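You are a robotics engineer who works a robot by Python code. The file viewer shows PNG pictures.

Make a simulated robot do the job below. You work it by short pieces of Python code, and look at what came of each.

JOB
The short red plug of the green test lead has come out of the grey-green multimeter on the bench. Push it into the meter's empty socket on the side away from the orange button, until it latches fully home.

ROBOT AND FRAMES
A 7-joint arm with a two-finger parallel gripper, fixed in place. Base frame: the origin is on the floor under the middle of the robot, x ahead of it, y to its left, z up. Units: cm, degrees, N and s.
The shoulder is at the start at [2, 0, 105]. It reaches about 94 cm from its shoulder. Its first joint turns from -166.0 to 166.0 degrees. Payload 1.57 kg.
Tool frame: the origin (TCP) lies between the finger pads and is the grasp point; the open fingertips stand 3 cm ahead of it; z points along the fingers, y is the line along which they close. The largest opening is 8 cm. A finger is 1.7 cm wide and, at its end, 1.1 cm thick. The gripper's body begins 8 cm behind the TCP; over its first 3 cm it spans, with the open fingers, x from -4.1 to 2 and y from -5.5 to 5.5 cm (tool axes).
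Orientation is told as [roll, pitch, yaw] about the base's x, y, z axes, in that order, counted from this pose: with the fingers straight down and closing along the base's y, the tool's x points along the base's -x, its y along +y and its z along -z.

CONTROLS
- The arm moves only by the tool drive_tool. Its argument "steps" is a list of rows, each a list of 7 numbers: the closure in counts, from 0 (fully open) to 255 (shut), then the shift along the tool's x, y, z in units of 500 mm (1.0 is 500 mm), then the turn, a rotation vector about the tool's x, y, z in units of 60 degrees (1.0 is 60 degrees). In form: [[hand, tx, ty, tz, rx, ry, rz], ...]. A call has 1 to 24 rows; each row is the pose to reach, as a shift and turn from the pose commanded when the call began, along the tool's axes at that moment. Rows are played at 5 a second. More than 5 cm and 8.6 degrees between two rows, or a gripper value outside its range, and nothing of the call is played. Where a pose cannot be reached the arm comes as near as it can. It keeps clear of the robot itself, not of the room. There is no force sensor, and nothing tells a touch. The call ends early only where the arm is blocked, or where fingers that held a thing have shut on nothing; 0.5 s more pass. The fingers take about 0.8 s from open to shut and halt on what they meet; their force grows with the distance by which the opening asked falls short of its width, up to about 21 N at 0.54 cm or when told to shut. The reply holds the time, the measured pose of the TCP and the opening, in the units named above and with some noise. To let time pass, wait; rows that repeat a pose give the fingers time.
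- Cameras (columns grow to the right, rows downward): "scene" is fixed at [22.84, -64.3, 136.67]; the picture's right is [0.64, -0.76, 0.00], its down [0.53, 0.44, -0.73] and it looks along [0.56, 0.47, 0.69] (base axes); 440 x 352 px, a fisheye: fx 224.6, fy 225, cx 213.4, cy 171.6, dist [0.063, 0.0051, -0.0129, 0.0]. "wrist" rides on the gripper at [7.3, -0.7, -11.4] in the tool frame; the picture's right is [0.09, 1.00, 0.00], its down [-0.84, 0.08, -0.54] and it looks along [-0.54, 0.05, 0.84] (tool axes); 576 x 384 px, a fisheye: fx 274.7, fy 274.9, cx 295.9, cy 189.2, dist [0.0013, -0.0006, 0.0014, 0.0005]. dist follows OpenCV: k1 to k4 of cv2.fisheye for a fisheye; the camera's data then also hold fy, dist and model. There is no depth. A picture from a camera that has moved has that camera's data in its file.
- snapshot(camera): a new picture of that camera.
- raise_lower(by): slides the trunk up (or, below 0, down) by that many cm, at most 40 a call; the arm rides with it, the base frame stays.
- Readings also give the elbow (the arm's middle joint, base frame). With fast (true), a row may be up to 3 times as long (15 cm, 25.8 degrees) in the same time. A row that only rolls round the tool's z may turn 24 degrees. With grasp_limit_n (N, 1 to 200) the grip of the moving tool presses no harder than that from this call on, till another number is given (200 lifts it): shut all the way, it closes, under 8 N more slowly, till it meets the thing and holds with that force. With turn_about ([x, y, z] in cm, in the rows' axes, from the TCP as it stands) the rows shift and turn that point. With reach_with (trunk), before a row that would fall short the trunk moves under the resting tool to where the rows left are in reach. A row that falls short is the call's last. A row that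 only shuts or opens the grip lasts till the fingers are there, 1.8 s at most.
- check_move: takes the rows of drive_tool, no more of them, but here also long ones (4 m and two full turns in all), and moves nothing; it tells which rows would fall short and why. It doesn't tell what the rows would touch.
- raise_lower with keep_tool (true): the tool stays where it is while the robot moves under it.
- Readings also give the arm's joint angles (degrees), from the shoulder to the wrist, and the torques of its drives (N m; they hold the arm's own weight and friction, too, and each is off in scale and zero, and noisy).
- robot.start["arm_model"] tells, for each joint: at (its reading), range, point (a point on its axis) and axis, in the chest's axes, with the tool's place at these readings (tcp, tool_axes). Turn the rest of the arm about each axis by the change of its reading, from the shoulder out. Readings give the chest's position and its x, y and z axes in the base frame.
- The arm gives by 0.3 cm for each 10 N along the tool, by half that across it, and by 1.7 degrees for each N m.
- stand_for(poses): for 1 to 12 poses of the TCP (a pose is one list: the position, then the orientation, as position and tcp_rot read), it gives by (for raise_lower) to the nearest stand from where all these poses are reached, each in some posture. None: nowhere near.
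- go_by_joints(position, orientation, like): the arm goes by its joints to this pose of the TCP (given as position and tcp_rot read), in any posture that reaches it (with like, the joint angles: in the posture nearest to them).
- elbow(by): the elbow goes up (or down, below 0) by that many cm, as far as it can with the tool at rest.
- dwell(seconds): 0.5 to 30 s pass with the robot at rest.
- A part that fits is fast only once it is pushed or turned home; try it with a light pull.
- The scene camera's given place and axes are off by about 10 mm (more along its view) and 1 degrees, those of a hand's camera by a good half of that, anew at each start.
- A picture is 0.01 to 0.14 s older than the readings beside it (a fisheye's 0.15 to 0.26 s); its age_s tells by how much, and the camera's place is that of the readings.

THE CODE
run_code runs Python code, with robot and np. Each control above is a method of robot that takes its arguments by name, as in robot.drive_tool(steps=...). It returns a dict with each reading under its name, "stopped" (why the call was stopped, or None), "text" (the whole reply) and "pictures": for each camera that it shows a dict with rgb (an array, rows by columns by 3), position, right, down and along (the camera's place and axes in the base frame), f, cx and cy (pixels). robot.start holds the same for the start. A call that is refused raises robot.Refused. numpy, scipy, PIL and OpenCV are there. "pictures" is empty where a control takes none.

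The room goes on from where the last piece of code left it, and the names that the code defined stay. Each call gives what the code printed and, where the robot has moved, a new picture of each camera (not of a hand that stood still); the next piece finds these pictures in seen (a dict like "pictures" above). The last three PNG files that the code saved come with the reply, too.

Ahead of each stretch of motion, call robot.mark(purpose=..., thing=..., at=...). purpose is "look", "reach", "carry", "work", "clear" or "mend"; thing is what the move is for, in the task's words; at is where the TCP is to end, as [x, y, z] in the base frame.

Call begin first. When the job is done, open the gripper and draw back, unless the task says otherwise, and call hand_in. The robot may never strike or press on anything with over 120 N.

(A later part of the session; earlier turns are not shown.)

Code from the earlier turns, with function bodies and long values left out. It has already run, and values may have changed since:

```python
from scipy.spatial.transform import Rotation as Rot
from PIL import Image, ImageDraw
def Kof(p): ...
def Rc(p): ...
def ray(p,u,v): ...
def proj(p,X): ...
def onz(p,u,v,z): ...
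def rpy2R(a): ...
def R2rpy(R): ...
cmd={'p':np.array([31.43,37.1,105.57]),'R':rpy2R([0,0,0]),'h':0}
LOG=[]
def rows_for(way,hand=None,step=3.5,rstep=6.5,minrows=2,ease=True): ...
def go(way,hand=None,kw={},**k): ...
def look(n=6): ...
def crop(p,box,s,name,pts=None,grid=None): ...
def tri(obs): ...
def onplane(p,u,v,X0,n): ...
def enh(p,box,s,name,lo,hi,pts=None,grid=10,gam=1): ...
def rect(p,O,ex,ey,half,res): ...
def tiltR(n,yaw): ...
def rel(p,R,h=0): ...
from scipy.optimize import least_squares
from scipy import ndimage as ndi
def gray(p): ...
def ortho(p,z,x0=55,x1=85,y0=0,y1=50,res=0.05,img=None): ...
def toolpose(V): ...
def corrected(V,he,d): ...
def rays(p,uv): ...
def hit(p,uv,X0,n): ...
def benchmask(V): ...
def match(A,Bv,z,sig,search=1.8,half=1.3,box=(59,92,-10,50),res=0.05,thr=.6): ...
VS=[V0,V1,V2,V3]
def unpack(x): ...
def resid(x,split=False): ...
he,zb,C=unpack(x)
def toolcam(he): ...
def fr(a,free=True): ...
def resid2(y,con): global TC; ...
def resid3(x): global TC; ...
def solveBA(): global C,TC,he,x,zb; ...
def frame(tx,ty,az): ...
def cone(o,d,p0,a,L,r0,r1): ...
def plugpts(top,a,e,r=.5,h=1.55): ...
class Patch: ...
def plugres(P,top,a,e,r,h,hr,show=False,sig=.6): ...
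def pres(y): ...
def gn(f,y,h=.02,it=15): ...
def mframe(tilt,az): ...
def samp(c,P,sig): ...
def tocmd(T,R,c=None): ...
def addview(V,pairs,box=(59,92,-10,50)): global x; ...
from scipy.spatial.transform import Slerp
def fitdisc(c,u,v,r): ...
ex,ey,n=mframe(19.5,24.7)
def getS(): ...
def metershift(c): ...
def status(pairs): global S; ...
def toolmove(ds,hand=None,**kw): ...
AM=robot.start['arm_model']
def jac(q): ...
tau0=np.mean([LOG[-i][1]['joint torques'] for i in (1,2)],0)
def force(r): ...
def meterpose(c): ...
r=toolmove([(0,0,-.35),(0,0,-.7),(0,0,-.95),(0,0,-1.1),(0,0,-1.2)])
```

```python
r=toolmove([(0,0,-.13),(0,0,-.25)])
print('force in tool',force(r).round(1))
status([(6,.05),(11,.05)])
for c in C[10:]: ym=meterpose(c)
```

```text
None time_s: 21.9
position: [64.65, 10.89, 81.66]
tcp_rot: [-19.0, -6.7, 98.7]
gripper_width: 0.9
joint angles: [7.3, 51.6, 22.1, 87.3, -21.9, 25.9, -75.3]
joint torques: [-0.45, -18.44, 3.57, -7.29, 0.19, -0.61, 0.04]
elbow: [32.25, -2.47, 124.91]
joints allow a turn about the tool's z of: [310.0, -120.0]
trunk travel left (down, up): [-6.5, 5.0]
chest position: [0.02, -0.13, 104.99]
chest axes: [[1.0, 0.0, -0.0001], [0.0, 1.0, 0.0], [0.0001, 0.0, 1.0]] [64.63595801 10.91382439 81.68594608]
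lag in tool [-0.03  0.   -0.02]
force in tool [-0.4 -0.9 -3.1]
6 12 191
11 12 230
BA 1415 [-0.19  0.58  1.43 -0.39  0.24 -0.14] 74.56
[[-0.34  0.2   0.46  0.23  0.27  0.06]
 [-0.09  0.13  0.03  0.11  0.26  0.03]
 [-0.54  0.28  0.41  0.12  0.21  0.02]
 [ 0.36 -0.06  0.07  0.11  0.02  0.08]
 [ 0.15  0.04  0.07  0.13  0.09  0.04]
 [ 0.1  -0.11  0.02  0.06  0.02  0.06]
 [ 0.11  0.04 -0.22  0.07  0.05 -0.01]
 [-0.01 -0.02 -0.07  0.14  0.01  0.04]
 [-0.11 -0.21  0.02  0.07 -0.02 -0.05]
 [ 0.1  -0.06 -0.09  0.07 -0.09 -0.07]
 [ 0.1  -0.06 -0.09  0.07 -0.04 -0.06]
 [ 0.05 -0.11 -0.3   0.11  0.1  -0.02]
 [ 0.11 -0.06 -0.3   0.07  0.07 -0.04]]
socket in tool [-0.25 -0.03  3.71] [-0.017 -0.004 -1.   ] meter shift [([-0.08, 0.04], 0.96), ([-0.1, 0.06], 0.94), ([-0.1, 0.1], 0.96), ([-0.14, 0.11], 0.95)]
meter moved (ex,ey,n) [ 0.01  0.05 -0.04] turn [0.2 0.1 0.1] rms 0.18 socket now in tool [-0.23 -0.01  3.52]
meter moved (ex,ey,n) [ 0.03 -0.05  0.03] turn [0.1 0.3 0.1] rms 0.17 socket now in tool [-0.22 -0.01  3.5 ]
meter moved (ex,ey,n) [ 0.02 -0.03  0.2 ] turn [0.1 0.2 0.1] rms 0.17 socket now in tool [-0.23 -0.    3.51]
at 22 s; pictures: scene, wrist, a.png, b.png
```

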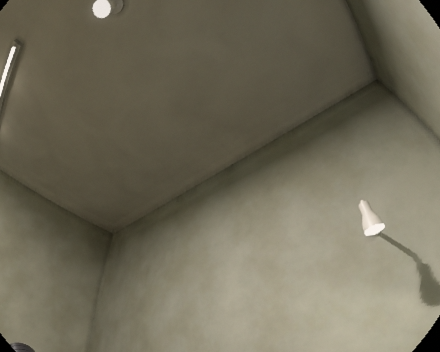

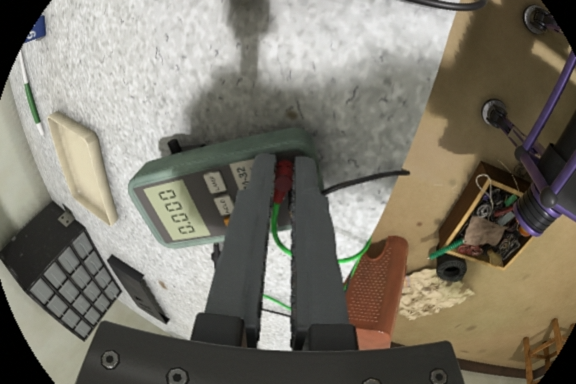

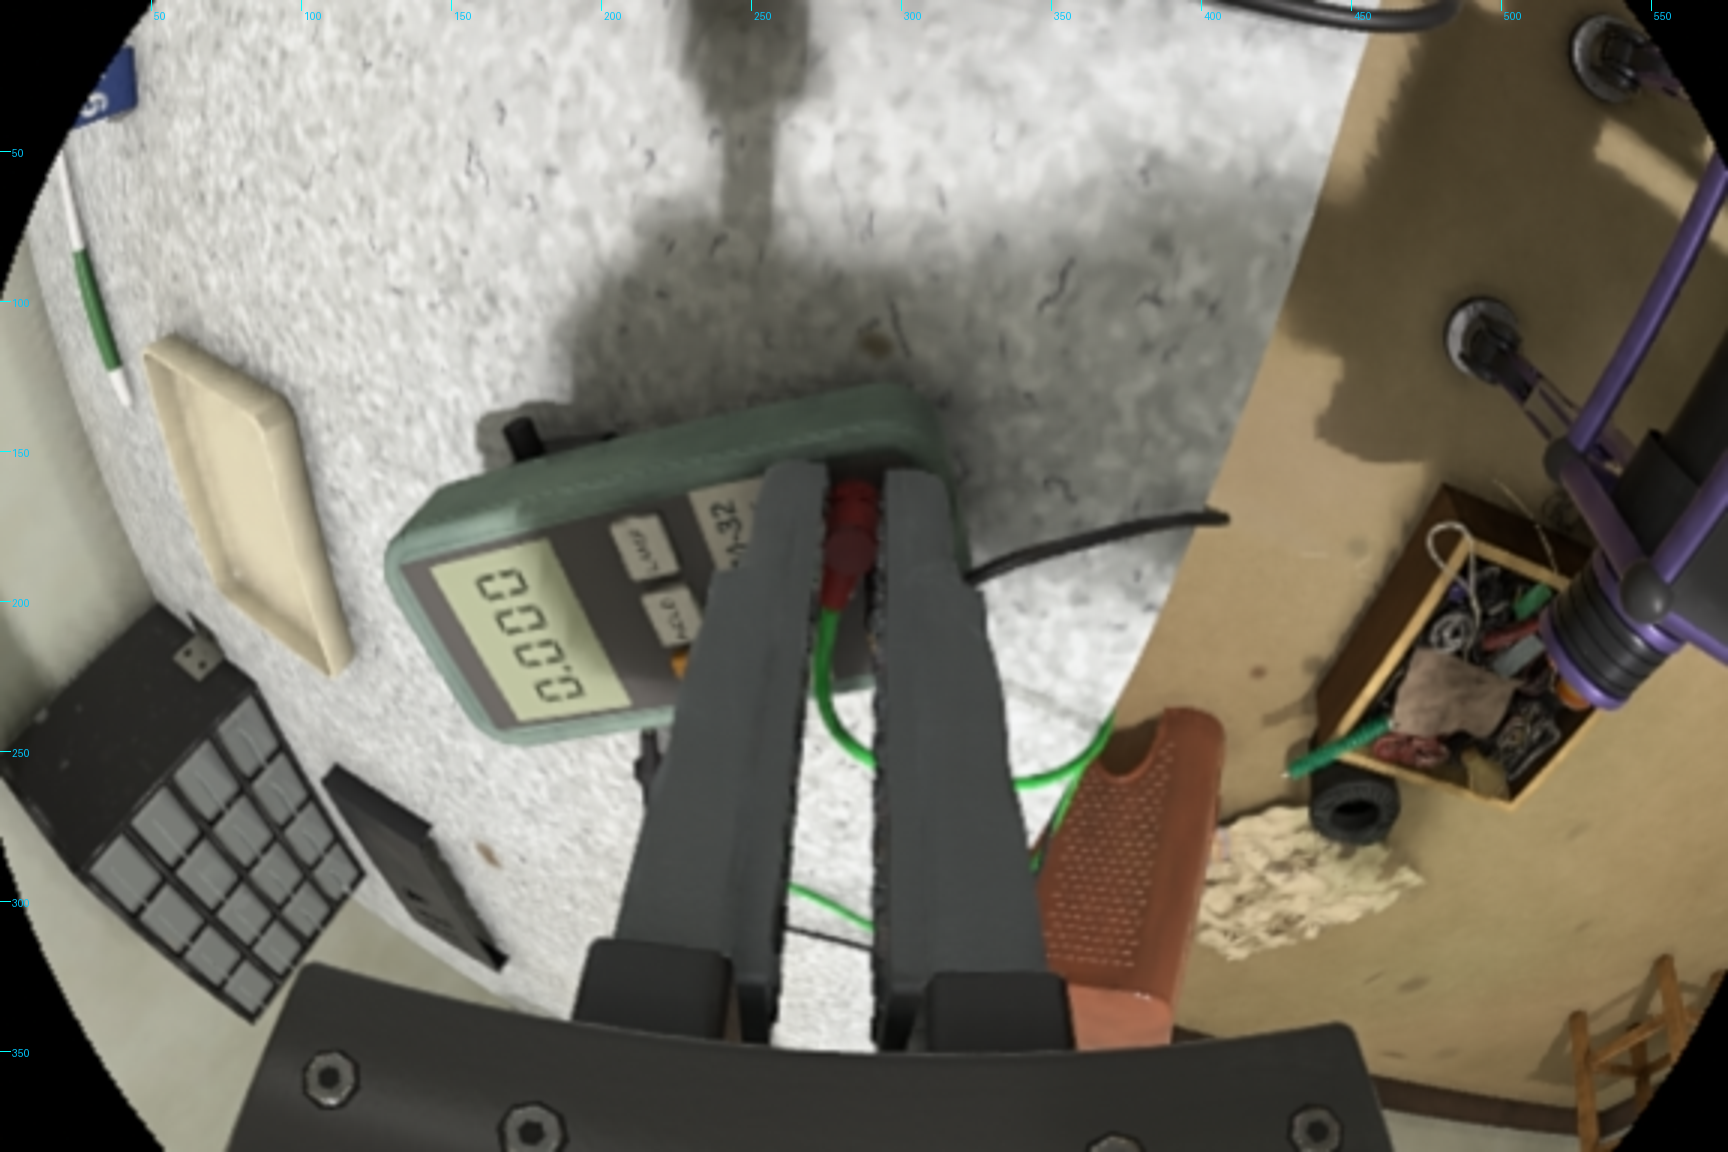

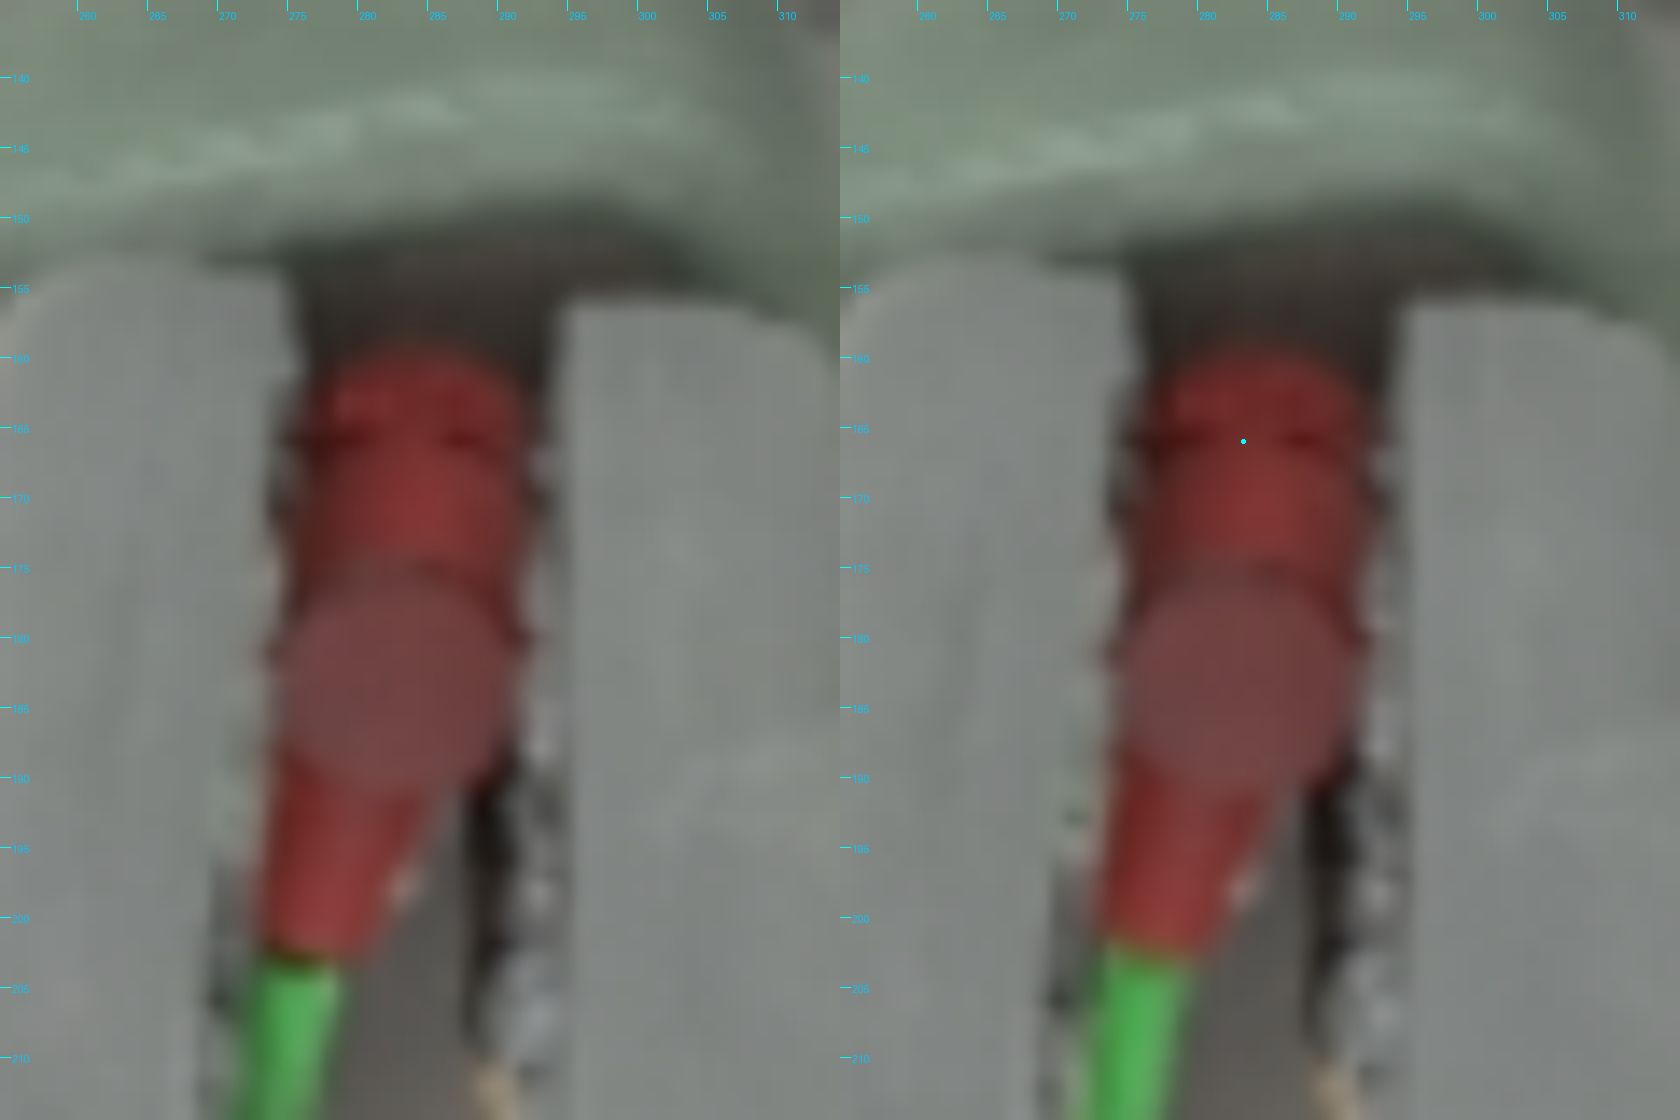

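```python
robot.mark(purpose='work',thing='set the meter back down by the latched plug',at=[float(v) for v in cmd['p']-.42*n])
r=toolmove([(0,0,.15),(0,0,.3),(0,0,.42)]); print('force',force(r).round(1))
robot.mark(purpose='clear',thing='short red plug of the green test lead',at=[float(v) for v in cmd['p']+cmd['R']@np.array([.1,0,-10])])
seq=[(204,0,0),(204,.05,-.4),(204,.1,-1.2),(204,.1,-2.4),(204,.1,-4),(150,.1,-5.8),(80,.1,-7.5),(0,.1,-9),(0,.1,-10)]
r=robot.drive_tool(steps=[[h,dx/50,0,dz/50,0,0,0] for h,dx,dz in seq]); cmd.update(p=cmd['p']+cmd['R']@np.array([.1,0,-10]),h=0); print(r['stopped'],r['text'])
V=look(30); VS.append(V); addview(V,[(2,.08),(3,.08),(6,.08)]); S=getS(); c=C[-1]; ym=meterpose(c)
crop(V,(0,0,576,384),3,'a.png',grid=50)
u,v=proj(c,S)[0].astype(int); enh(V,(u-40,v-25,u+40,v+55),14,'b.png',0,220,gam=.8,pts=proj(c,[S+ym[:3],S+ym[:3]+1.5*n]))
Image.fromarray(np.clip(np.hstack([ortho(q,zb+.4,52,90,0,45) for q in (C[2],c)]),0,255).astype(np.uint8)).save('c.png')
```

```text
None time_s: 22.6
position: [64.87, 11.06, 81.26]
tcp_rot: [-19.0, -6.7, 98.7]
gripper_width: 0.9
joint angles: [7.0, 52.2, 21.9, 86.8, -21.9, 25.9, -75.2]
joint torques: [-0.78, -17.69, 3.4, -6.93, 0.05, -0.88, 0.12]
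elbow: [32.31, -2.24, 124.19]
joints allow a turn about the tool's z of: [310.0, -120.0]
trunk travel left (down, up): [-6.5, 5.0]
chest position: [-0.0, -0.13, 104.99]
chest axes: [[1.0, 0.0, 0.0002], [0.0, 1.0, 0.0001], [-0.0002, -0.0001, 1.0]] [64.76278459 10.98107444 81.29124055]
lag in tool [ 0.06  0.1  -0.07]
force [-0.4 -1.8  0.2]
None time_s: 25.0
position: [61.73, 9.38, 90.56]
tcp_rot: [-18.9, -6.7, 98.7]
gripper_width: 7.97
joint angles: [13.4, 39.5, 27.5, 94.0, -18.5, 32.0, -77.9]
joint torques: [-0.28, -15.91, 3.29, -7.12, 0.25, -0.46, 0.06]
elbow: [26.89, -4.25, 130.81]
joints allow a turn about the tool's z of: [310.0, -120.0]
trunk travel left (down, up): [-6.5, 5.0]
chest position: [0.02, -0.13, 104.99]
chest axes: [[1.0, 0.0, -0.0001], [0.0, 1.0, 0.0], [0.0001, 0.0, 1.0]]
2 13 182
3 13 78
6 13 138
BA 1597 [-0.19  0.58  1.43 -0.4   0.23 -0.14] 74.62
[[-0.25  0.17  0.41  0.2   0.3   0.03]
 [-0.04  0.12  0.01  0.09  0.29  0.02]
 [-0.54  0.28  0.42  0.1   0.25  0.01]
 [ 0.34 -0.07  0.08  0.1   0.04  0.07]
 [ 0.14  0.02  0.09  0.12  0.11  0.04]
 [ 0.09 -0.13  0.04  0.05  0.03  0.05]
 [ 0.1   0.07 -0.21  0.06  0.06 -0.01]
 [-0.02  0.   -0.06  0.13  0.02  0.05]
 [-0.13 -0.18  0.04  0.07 -0.02 -0.04]
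 [ 0.08 -0.03 -0.07  0.06 -0.08 -0.07]
 [ 0.08 -0.04 -0.07  0.06 -0.03 -0.06]
 [ 0.04 -0.08 -0.28  0.1   0.11 -0.02]
 [ 0.09 -0.03 -0.28  0.06  0.07 -0.03]
 [ 0.04 -0.1  -0.13  0.18  0.    0.06]]
meter moved (ex,ey,n) [ 0.77 -0.22  1.39] turn [1.2 7.5 5.2] rms 1.25 socket now in tool [ 0.39 -0.06 12.07]
at 26 s; pictures: scene, wrist, a.png, b.png, c.png
```

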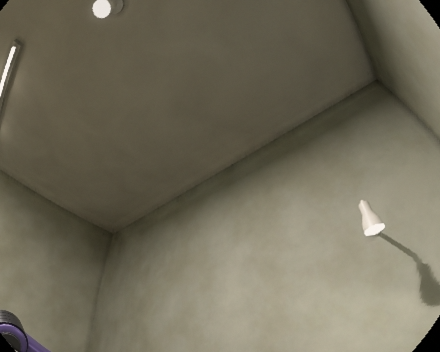

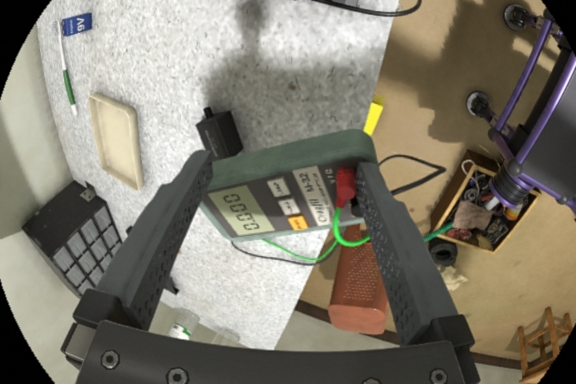

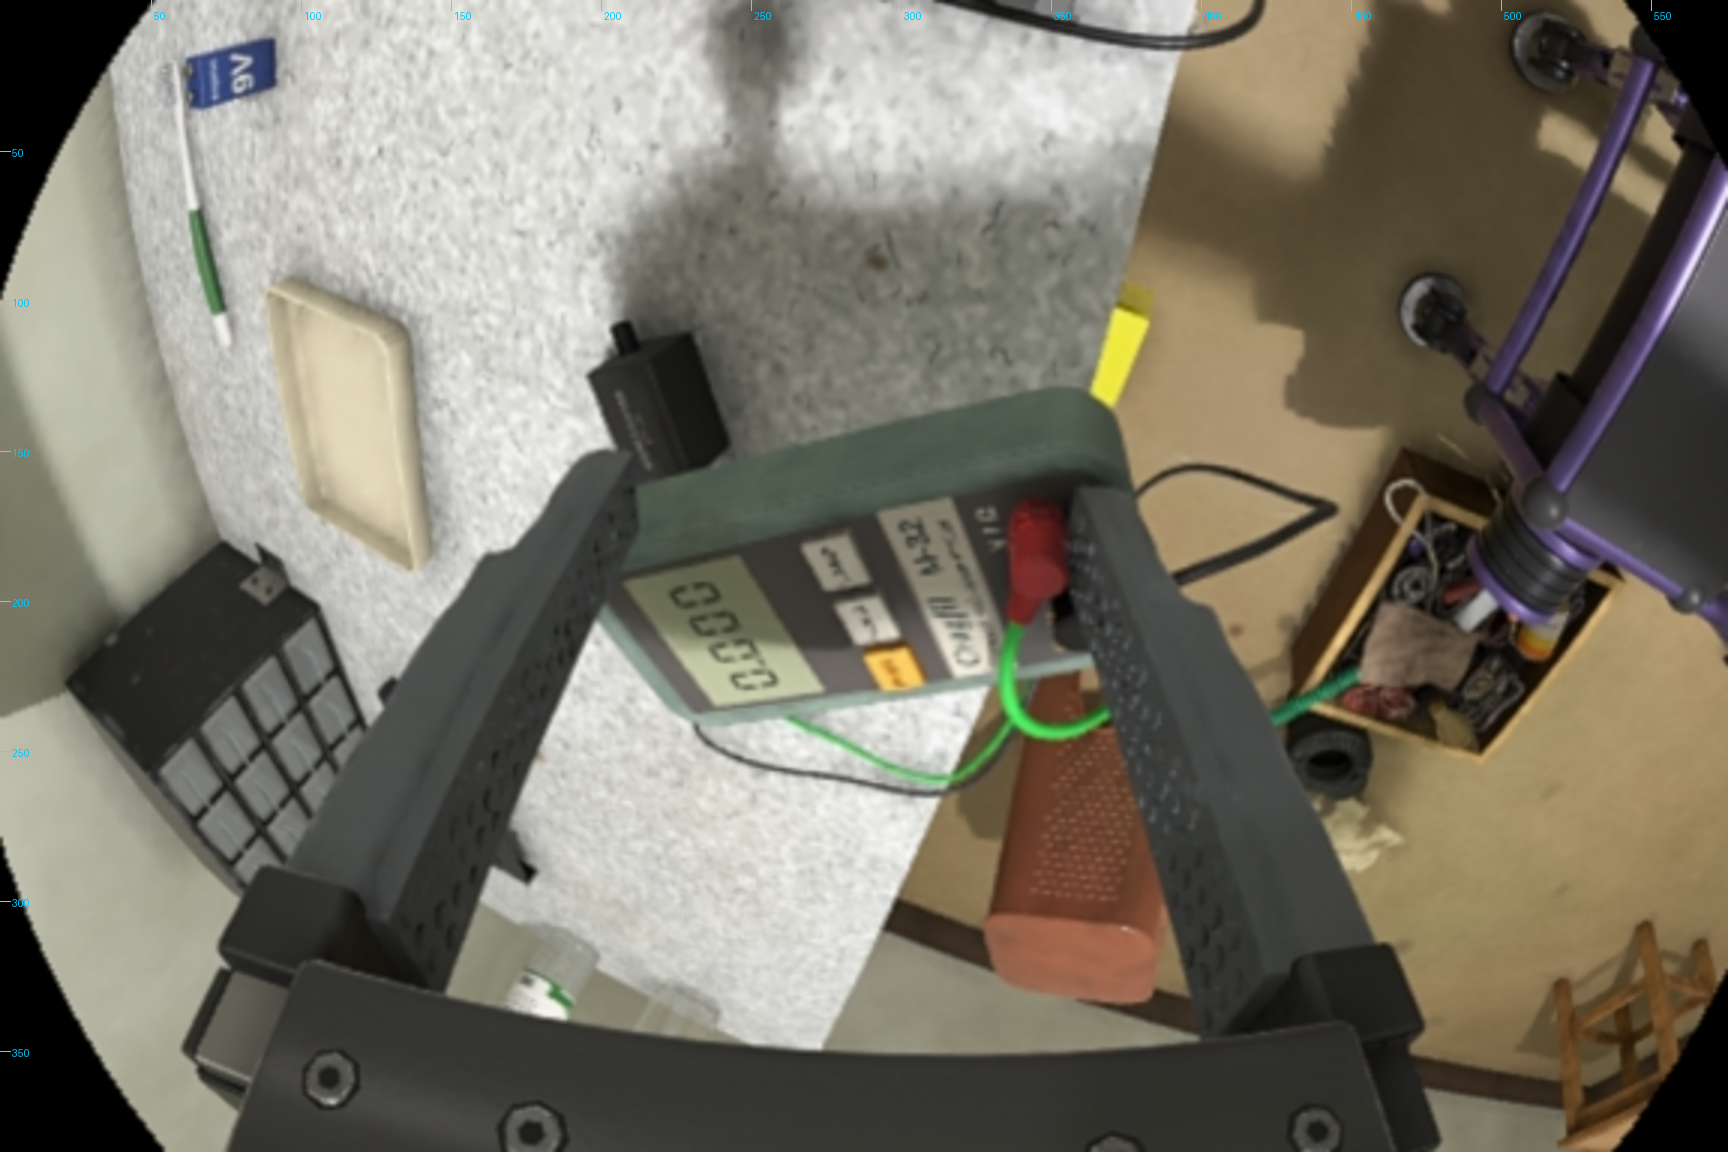

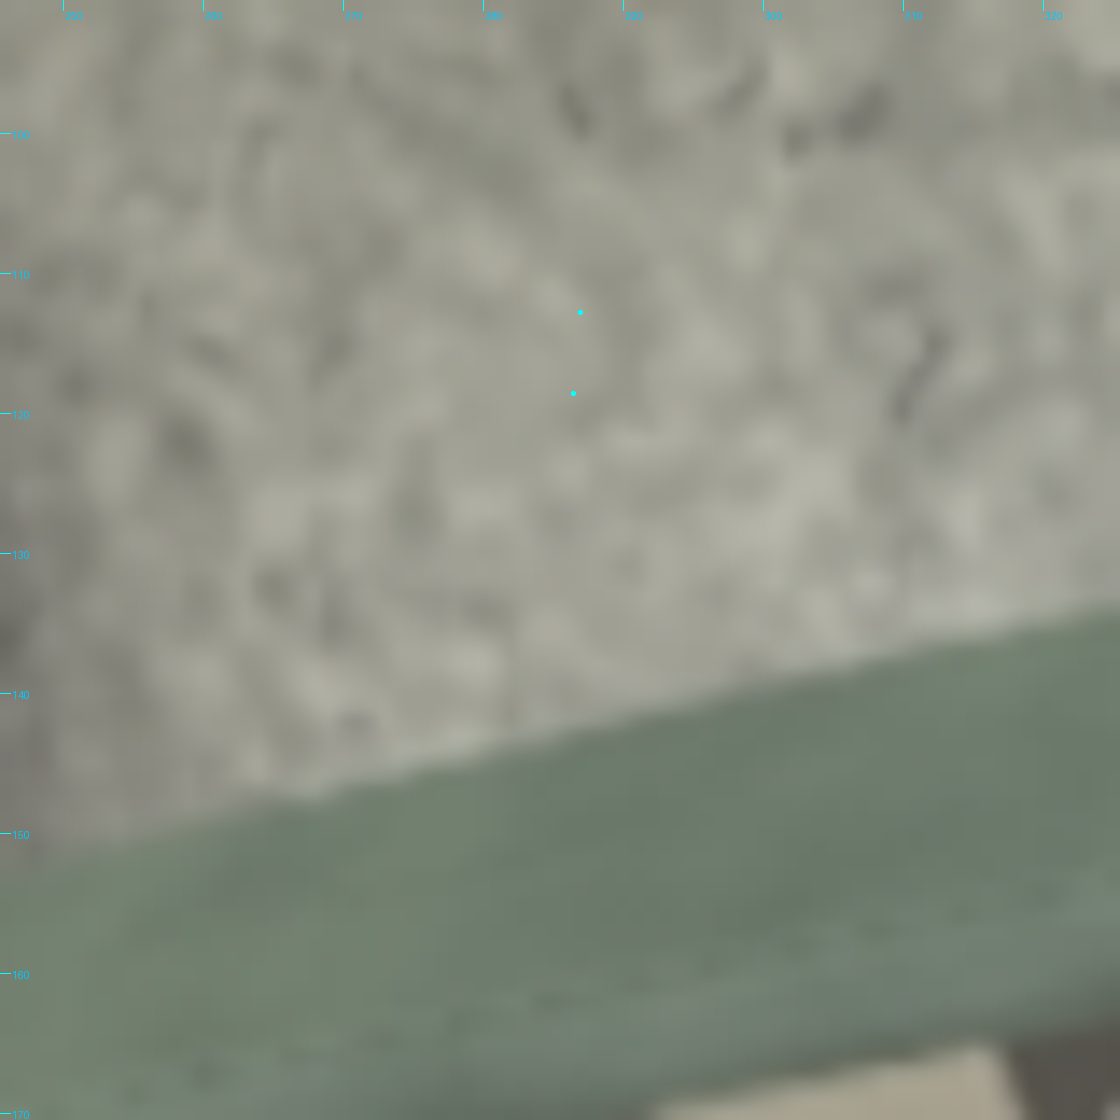

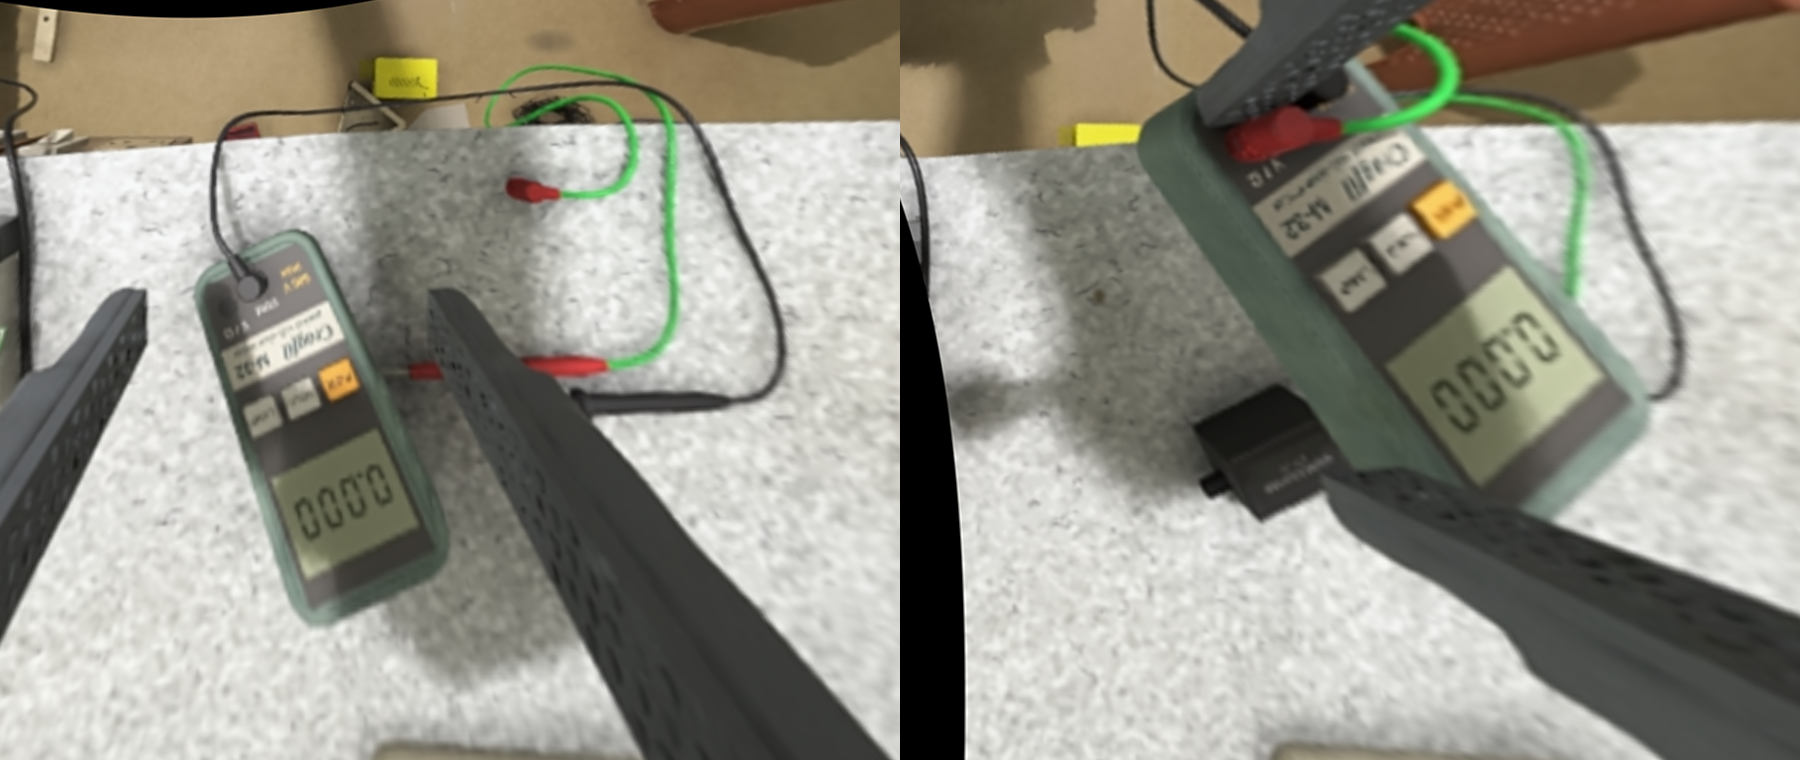

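```python
V13=V
Vn=look(4)
print('change since last picture',np.abs(ndi.gaussian_filter(gray(Vn)-gray(V13),1))[130:240,200:370].mean())
crop(Vn,(190,115,400,255),8,'a.png',grid=10)
enh(V13,(315,140,410,235),14,'b.png',0,150,gam=.8,grid=5)
```

```text
change since last picture 2.7099142
at 26 s; pictures: a.png, b.png
```

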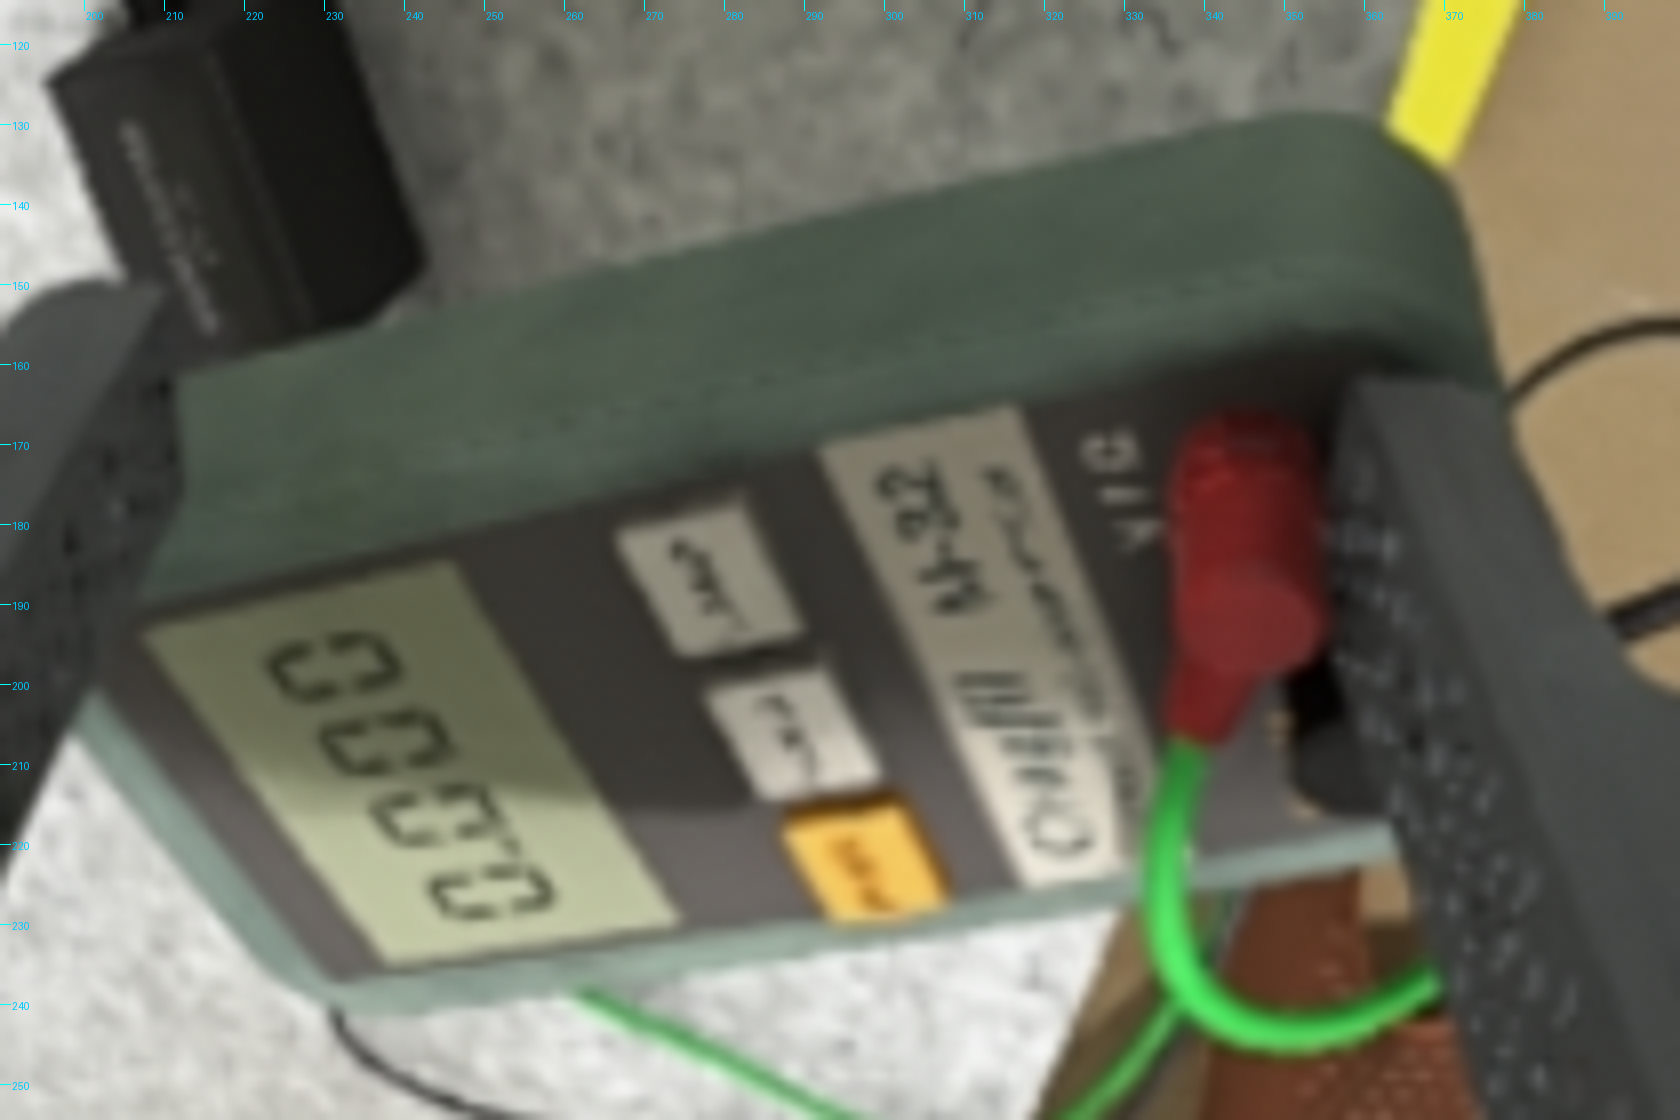

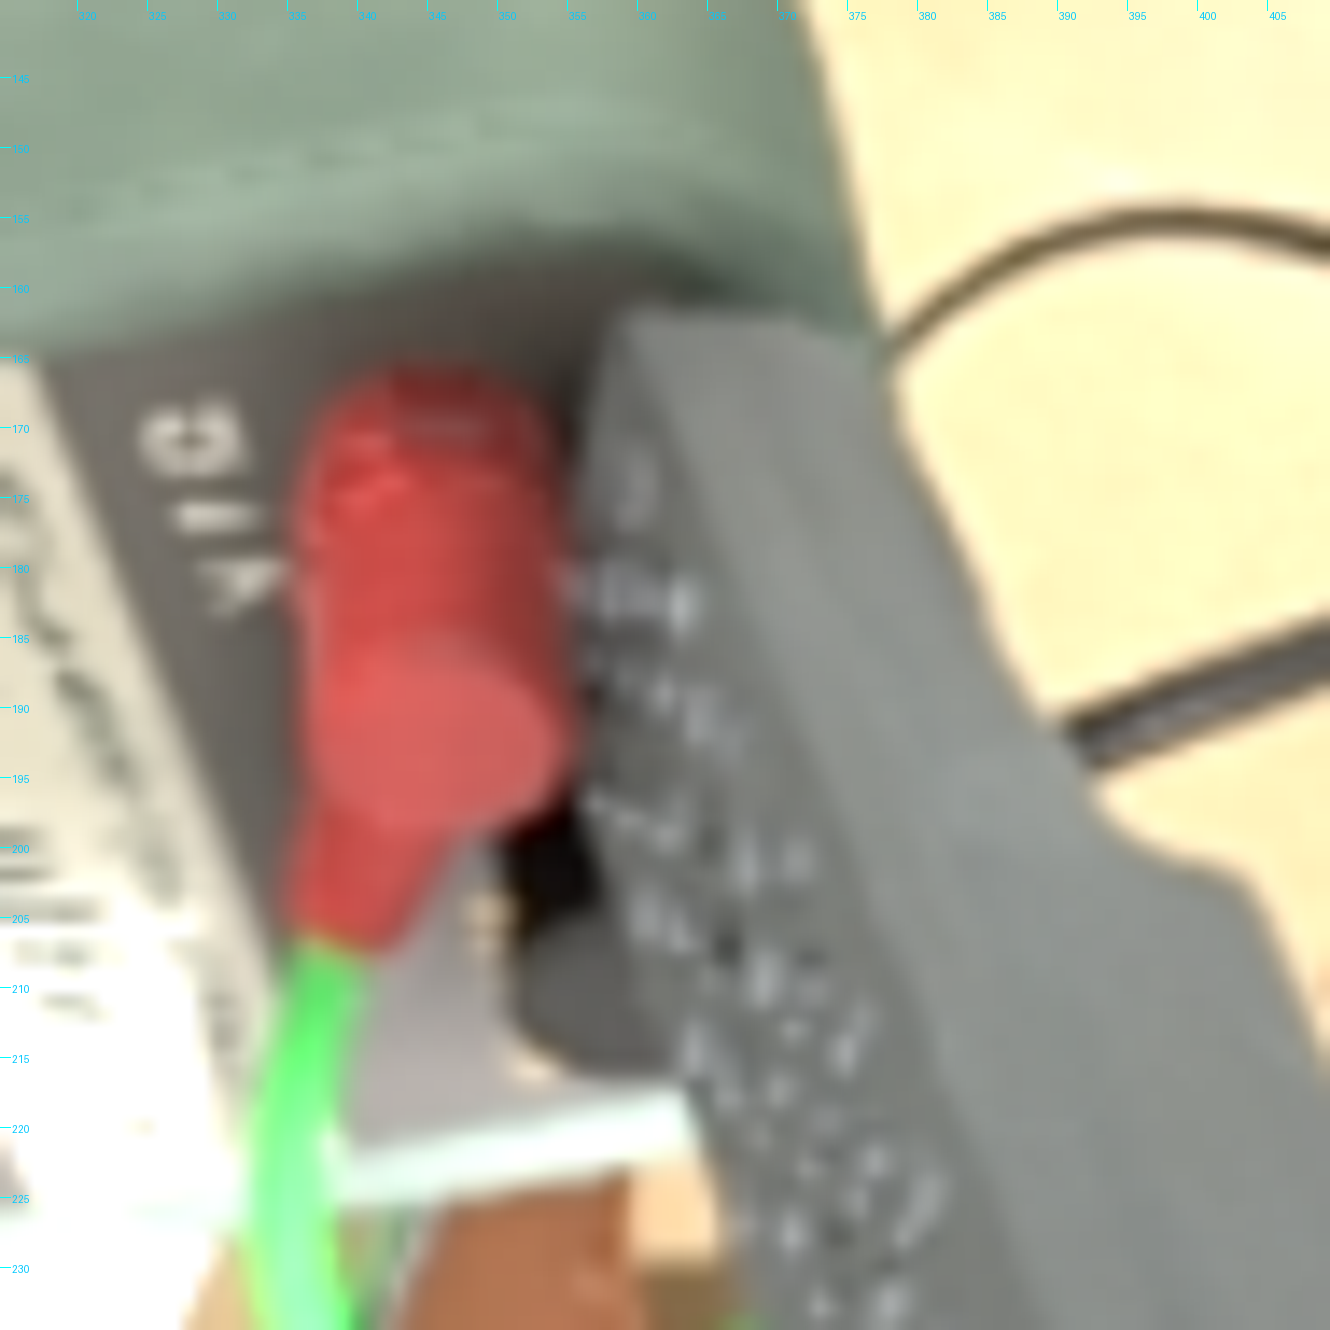

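```python
S=getS(); M0=np.c_[ex,ey,n]
def mpt(c,u,v,z=0): return M0.T@(onplane(c,u,v,S+z*n,n)-S)
MP={'lcd1':np.mean([mpt(C[2],322,217.6,.03),mpt(C[6],221.3,209.2,.03)],0),'lcd2':np.mean([mpt(C[2],333.5,250.7,.03),mpt(C[6],186.6,217.6,.03)],0),
'lcd3':np.mean([mpt(C[2],284,263.8,.03),mpt(C[6],160.8,169.5,.03)],0),'lcd4':np.mean([mpt(C[2],271.5,232.3,.03),mpt(C[6],196.4,157.8,.03)],0),
'lab1':mpt(C[6],258.8,135.8),'lab4':mpt(C[6],237.3,141.6),'lab3':mpt(C[2],312.3,180.2),'ohm':mpt(C[6],269.4,141.6),'slash':mpt(C[6],271,146.9)}
OB={'lcd1':(274.6,229.6),'lcd2':(238.2,235.2),'lcd3':(206.6,193.4),'lcd4':(245.7,184.4),'lab1':(316.5,165),'lab4':(292,170),'lab3':(318,225.6),'ohm':(328.3,170.8),'slash':(329.8,176.2)}
for k in MP: print(k,MP[k].round(2))
def pnp(c,OB,y0):
    P=np.array([MP[k] for k in OB]); U=np.array(list(OB.values()))
    s=least_squares(lambda y:(proj(c,S+y[:3]+P@(Rot.from_rotvec(y[3:]).as_matrix()@M0).T)-U).ravel(),y0); return s.x,np.abs(s.fun).max()
c=C[13]; y,er=pnp(c,OB,[-6,-2,9,0,0,0]); Sm=S+y[:3]; Mm=Rot.from_rotvec(y[3:]).as_matrix()@M0
print('moved',y[:3].round(2),'turn (base)',np.degrees(y[3:]).round(1),'in meter axes',(M0.T@np.degrees(y[3:])).round(1),er)
print('socket in tool',(c['TR'].T@(Sm-c['T'])).round(2),'axes in tool\n',(c['TR'].T@Mm).round(3),'\naxes in base\n',Mm.round(3))
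def fingers_in_meter(T,R,Sm,Mm,w):
    for s in(1,-1):
        print('finger',s,[ (Mm.T@(T+R@np.array([xx,s*(w/2+yy),3])-Sm)).round(2).tolist() for xx in(.85,-.85) for yy in(0,1.1)])
fingers_in_meter(c['T'],c['TR'],Sm,Mm,8)
print('when seated:'); fingers_in_meter(C[9]['T'],C[9]['TR'],S,M0,.95)
print('black plug in tool',[(c['TR'].T@(Sm+Mm@np.array(q)-c['T'])).round(2) for q in([-1.58,-.42,.3],[-1.58,-.42,1.6],[-1.45,-1.92,1.1])])
print('red plug in tool',[(c['TR'].T@(Sm+Mm@np.array(q)-c['T'])).round(2) for q in([0,0,0],[0,0,1.5])])
print('adapter nose then',tri([(C[6],185.2,131.8),(C[10],173,141.5)]),'with now',tri([(C[6],185.2,131.8),(C[10],173,141.5),(c,207,108.5)]), 'bench',zb,'S',S)
pp=plugpts(Sm+1.5*Mm[:,2],Mm[:,2],Mm@np.array([-.87,.5,0]),.52,1.5); pb=plugpts(Sm+Mm@np.array([-1.58,-.42,1.55]),Mm[:,2],Mm@np.array([.08,-1,0]),.52,1.55)
enh(V13,(315,140,410,235),12,'b.png',0,150,gam=.8,grid=5,pts=proj(c,np.vstack([pp,pb])))
enh(V13,(185,95,255,170),14,'a.png',0,120,gam=.7,grid=5)
```

```text
lcd1 [-4.01  6.21  0.03]
lcd2 [-4.09  9.49  0.03]
lcd3 [0.58 9.51 0.03]
lcd4 [0.61 6.28 0.03]
lab1 [0.94 1.47 0.  ]
lab4 [0.94 3.   0.  ]
lab3 [-4.19  2.92 -0.  ]
ohm [ 0.35  0.91 -0.  ]
slash [-0.05  0.92 -0.  ]
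moved [-6.35 -2.04  8.08] turn (base) [-11.7   5.    5. ] in meter axes [-9.4 -6.4  7.6] 0.4493710415373471
socket in tool [-0.3   3.57  3.64] axes in tool
 [[ 0.897 -0.403 -0.182]
 [-0.426 -0.897 -0.114]
 [-0.118  0.18  -0.977]] 
axes in base
 [[ 0.502  0.838 -0.215]
 [-0.854  0.52   0.034]
 [ 0.141  0.166  0.976]]
finger 1 [[0.92, -0.97, 0.37], [0.45, -1.95, 0.24], [-0.6, -0.28, 0.68], [-1.07, -1.27, 0.55]]
finger -1 [[4.33, 6.21, 1.28], [4.8, 7.2, 1.41], [2.81, 6.9, 1.59], [3.28, 7.89, 1.72]]
when seated:
finger 1 [[0.89, -0.77, 0.44], [0.56, -1.82, 0.44], [-0.74, -0.27, 0.48], [-1.06, -1.32, 0.47]]
finger -1 [[1.17, 0.14, 0.45], [1.5, 1.19, 0.45], [-0.45, 0.64, 0.48], [-0.13, 1.69, 0.49]]
black plug in tool [array([-1.6 ,  4.58,  3.46]), array([-1.84,  4.44,  2.19]), array([-1.03,  5.78,  2.39])]
red plug in tool [array([-0.3 ,  3.57,  3.64]), array([-0.57,  3.4 ,  2.18])]
adapter nose then (array([75.72006545, 14.61423951, 75.94678623]), [array([-0., -0.]), array([0., 0.])]) with now (array([75.88431469, 14.80099636, 75.73993837]), [array([0. , 0.4]), array([0.3, 0.2]), array([-0.2, -0.4])]) bench 74.61738906288282 S [65.90180439 11.70947057 77.87300158]
at 26 s; pictures: b.png, a.png
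```

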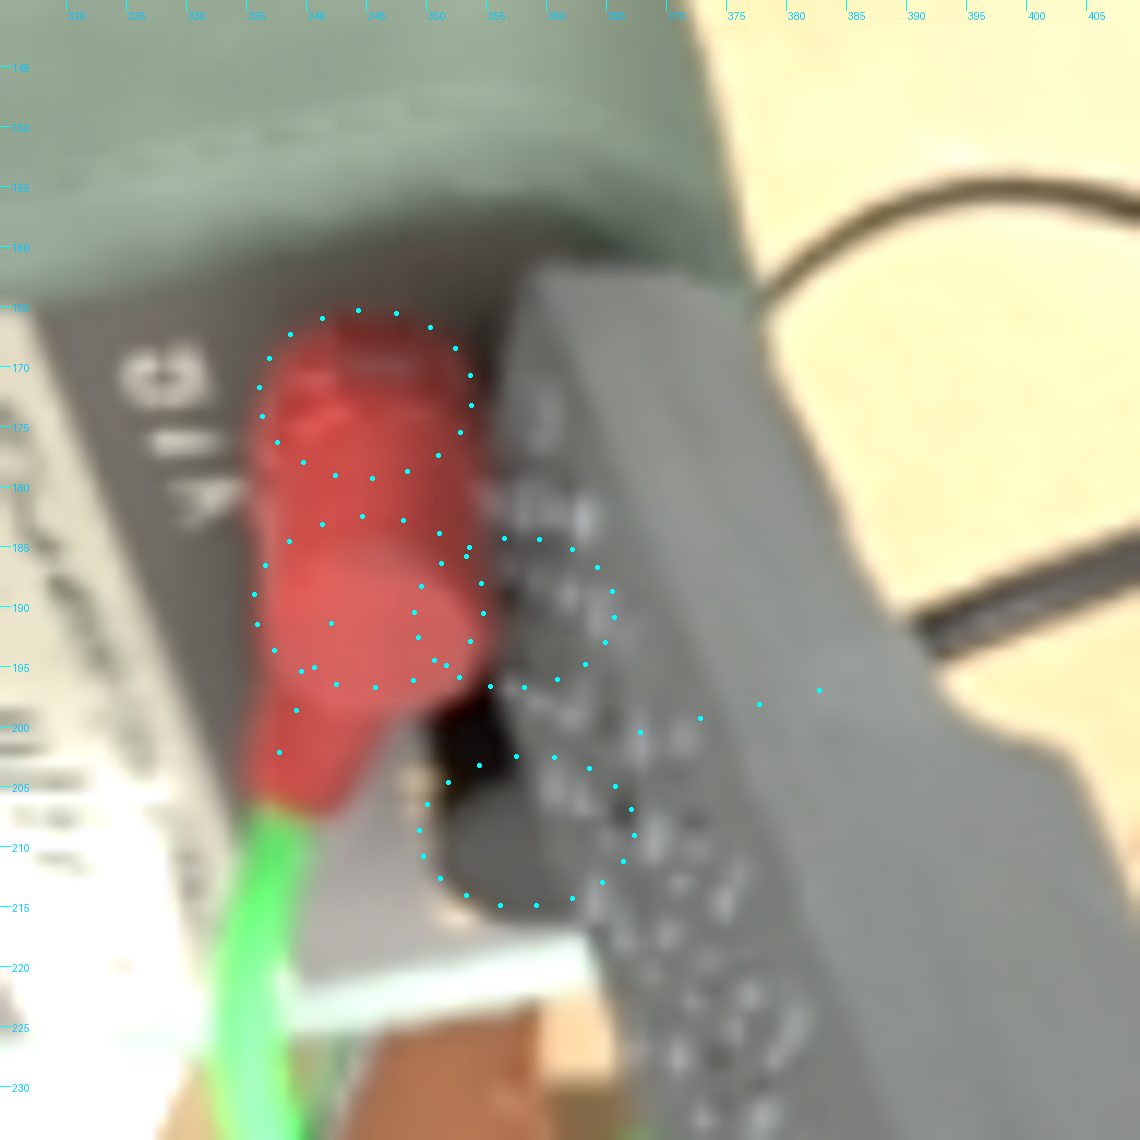

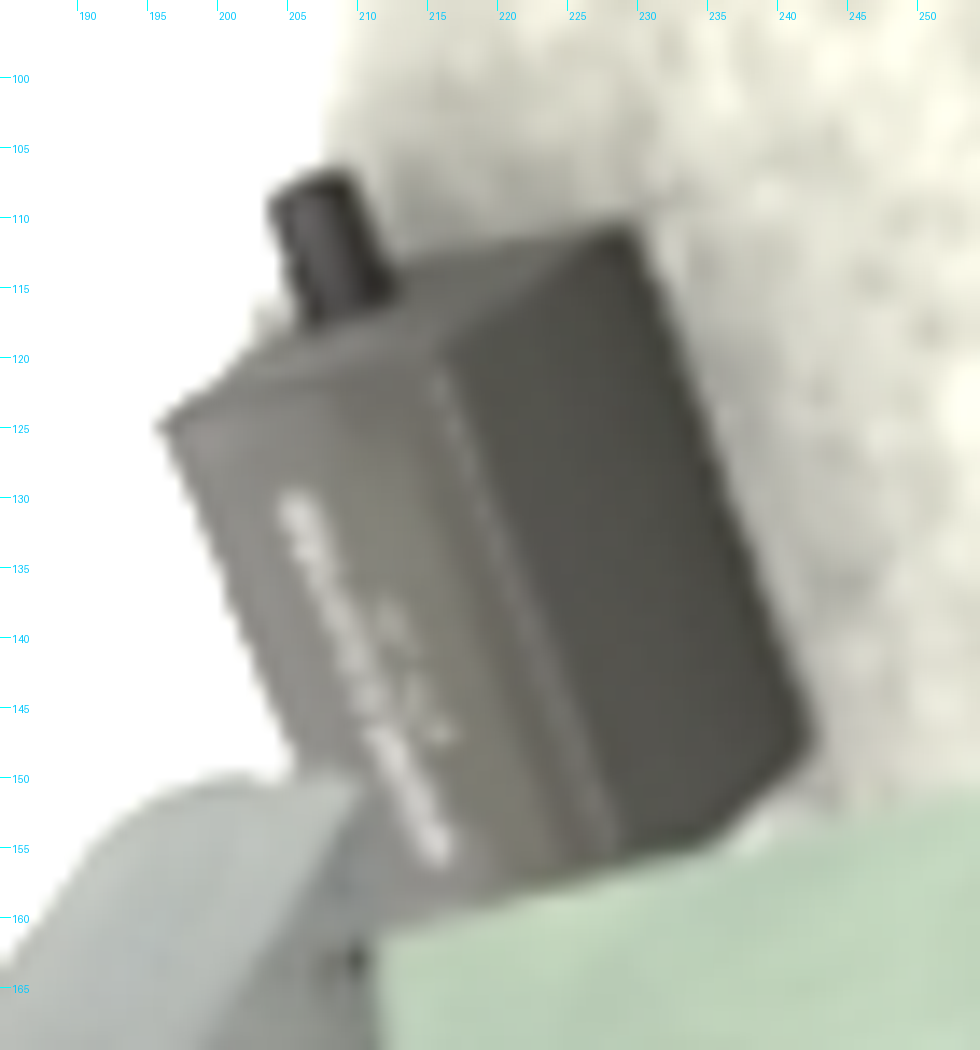

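```python
def tool_for_meter(c,Sm,Mm,off):
    D=M0@Mm.T; return tocmd(S+off+D@(c['T']-Sm),D@c['TR'],c)
w1=tool_for_meter(c,Sm,Mm,np.array([-1.3,-.45,3.0])); w2=tool_for_meter(c,Sm,Mm,np.array([-.1,-.03,.7]))
print(w2[0],R2rpy(w2[1]))
chk=robot.check_move(steps=[rel(*w1),rel(*w2),rel(w2[0]-[0,0,1],w2[1])])['text']; print(chk)
if 'every row is in reach' in chk:
    robot.mark(purpose='mend',thing='multimeter caught on the finger, back to its place',at=[float(v) for v in w2[0]-[0,0,.7]])
    sl=Slerp([0,1],Rot.from_matrix([cmd['R'],w2[1]]))
    r=go([(w1[0]+(0),sl(.9).as_matrix()),w2],step=.8)
    V=look(8); VS.append(V); addview(V,[(2,.08),(6,.06),(13,.06)]); S=getS(); c=C[-1]
    crop(V,(0,0,576,384),3,'a.png',grid=50)
    crop(V,(190,115,400,255),8,'b.png',grid=10,pts=list(OB.values()))
    Sm2=c['T']+c['TR']@C[13]['TR'].T@(Sm-C[13]['T']); Mm2=c['TR']@C[13]['TR'].T@Mm
    print('if unchanged on the finger: offset',(Sm2-S).round(2),Rot.from_matrix(Mm2@M0.T).as_rotvec(degrees=True).round(1))
```

```text
[67.52297699 10.18919456 83.26213697] [-25.32598652 -17.79560943  95.17881713]
every row is in reach
15 rows; stopped: None
time_s: 29.0
position: [67.73, 10.1, 83.25]
tcp_rot: [-25.4, -17.8, 95.1]
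gripper_width: 7.97
joint angles: [17.2, 54.5, 30.9, 86.5, -15.7, 19.3, -80.7]
joint torques: [-0.63, -18.07, 3.75, -5.78, 0.16, -0.6, 0.11]
elbow: [32.17, -7.74, 123.44]
joints allow a turn about the tool's z of: [310.0, -120.0]
trunk travel left (down, up): [-6.5, 5.0]
chest position: [0.01, -0.13, 104.99]
chest axes: [[1.0, 0.0, -0.0001], [0.0, 1.0, 0.0], [0.0001, 0.0, 1.0]]
cmd [67.52 10.19 83.26] [-25.3 -17.8  95.2]
2 14 196
6 14 176
13 14 169
BA 1909 [-0.19  0.58  1.43 -0.4   0.23 -0.14] 74.59
[[-0.29  0.22  0.45  0.19  0.31  0.02]
 [-0.06  0.14  0.03  0.09  0.31  0.02]
 [-0.53  0.3   0.42  0.11  0.26  0.02]
 [ 0.36 -0.05  0.08  0.11  0.05  0.07]
 [ 0.14  0.05  0.08  0.12  0.11  0.04]
 [ 0.09 -0.1   0.03  0.06  0.03  0.05]
 [ 0.11  0.07 -0.22  0.07  0.06 -0.01]
 [-0.01  0.01 -0.07  0.14  0.02  0.05]
 [-0.11 -0.17  0.03  0.07 -0.02 -0.04]
 [ 0.09 -0.03 -0.08  0.06 -0.08 -0.07]
 [ 0.09 -0.03 -0.08  0.07 -0.04 -0.06]
 [ 0.05 -0.08 -0.3   0.1   0.11 -0.02]
 [ 0.1  -0.03 -0.29  0.07  0.07 -0.03]
 [ 0.05 -0.1  -0.13  0.19  0.01  0.06]
 [-0.08 -0.2   0.04  0.03  0.08  0.03]]
if unchanged on the finger: offset [-0.13 -0.17  0.75] [-0.1 -0.2 -0. ]
at 29 s; pictures: scene, wrist, a.png, b.png
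```

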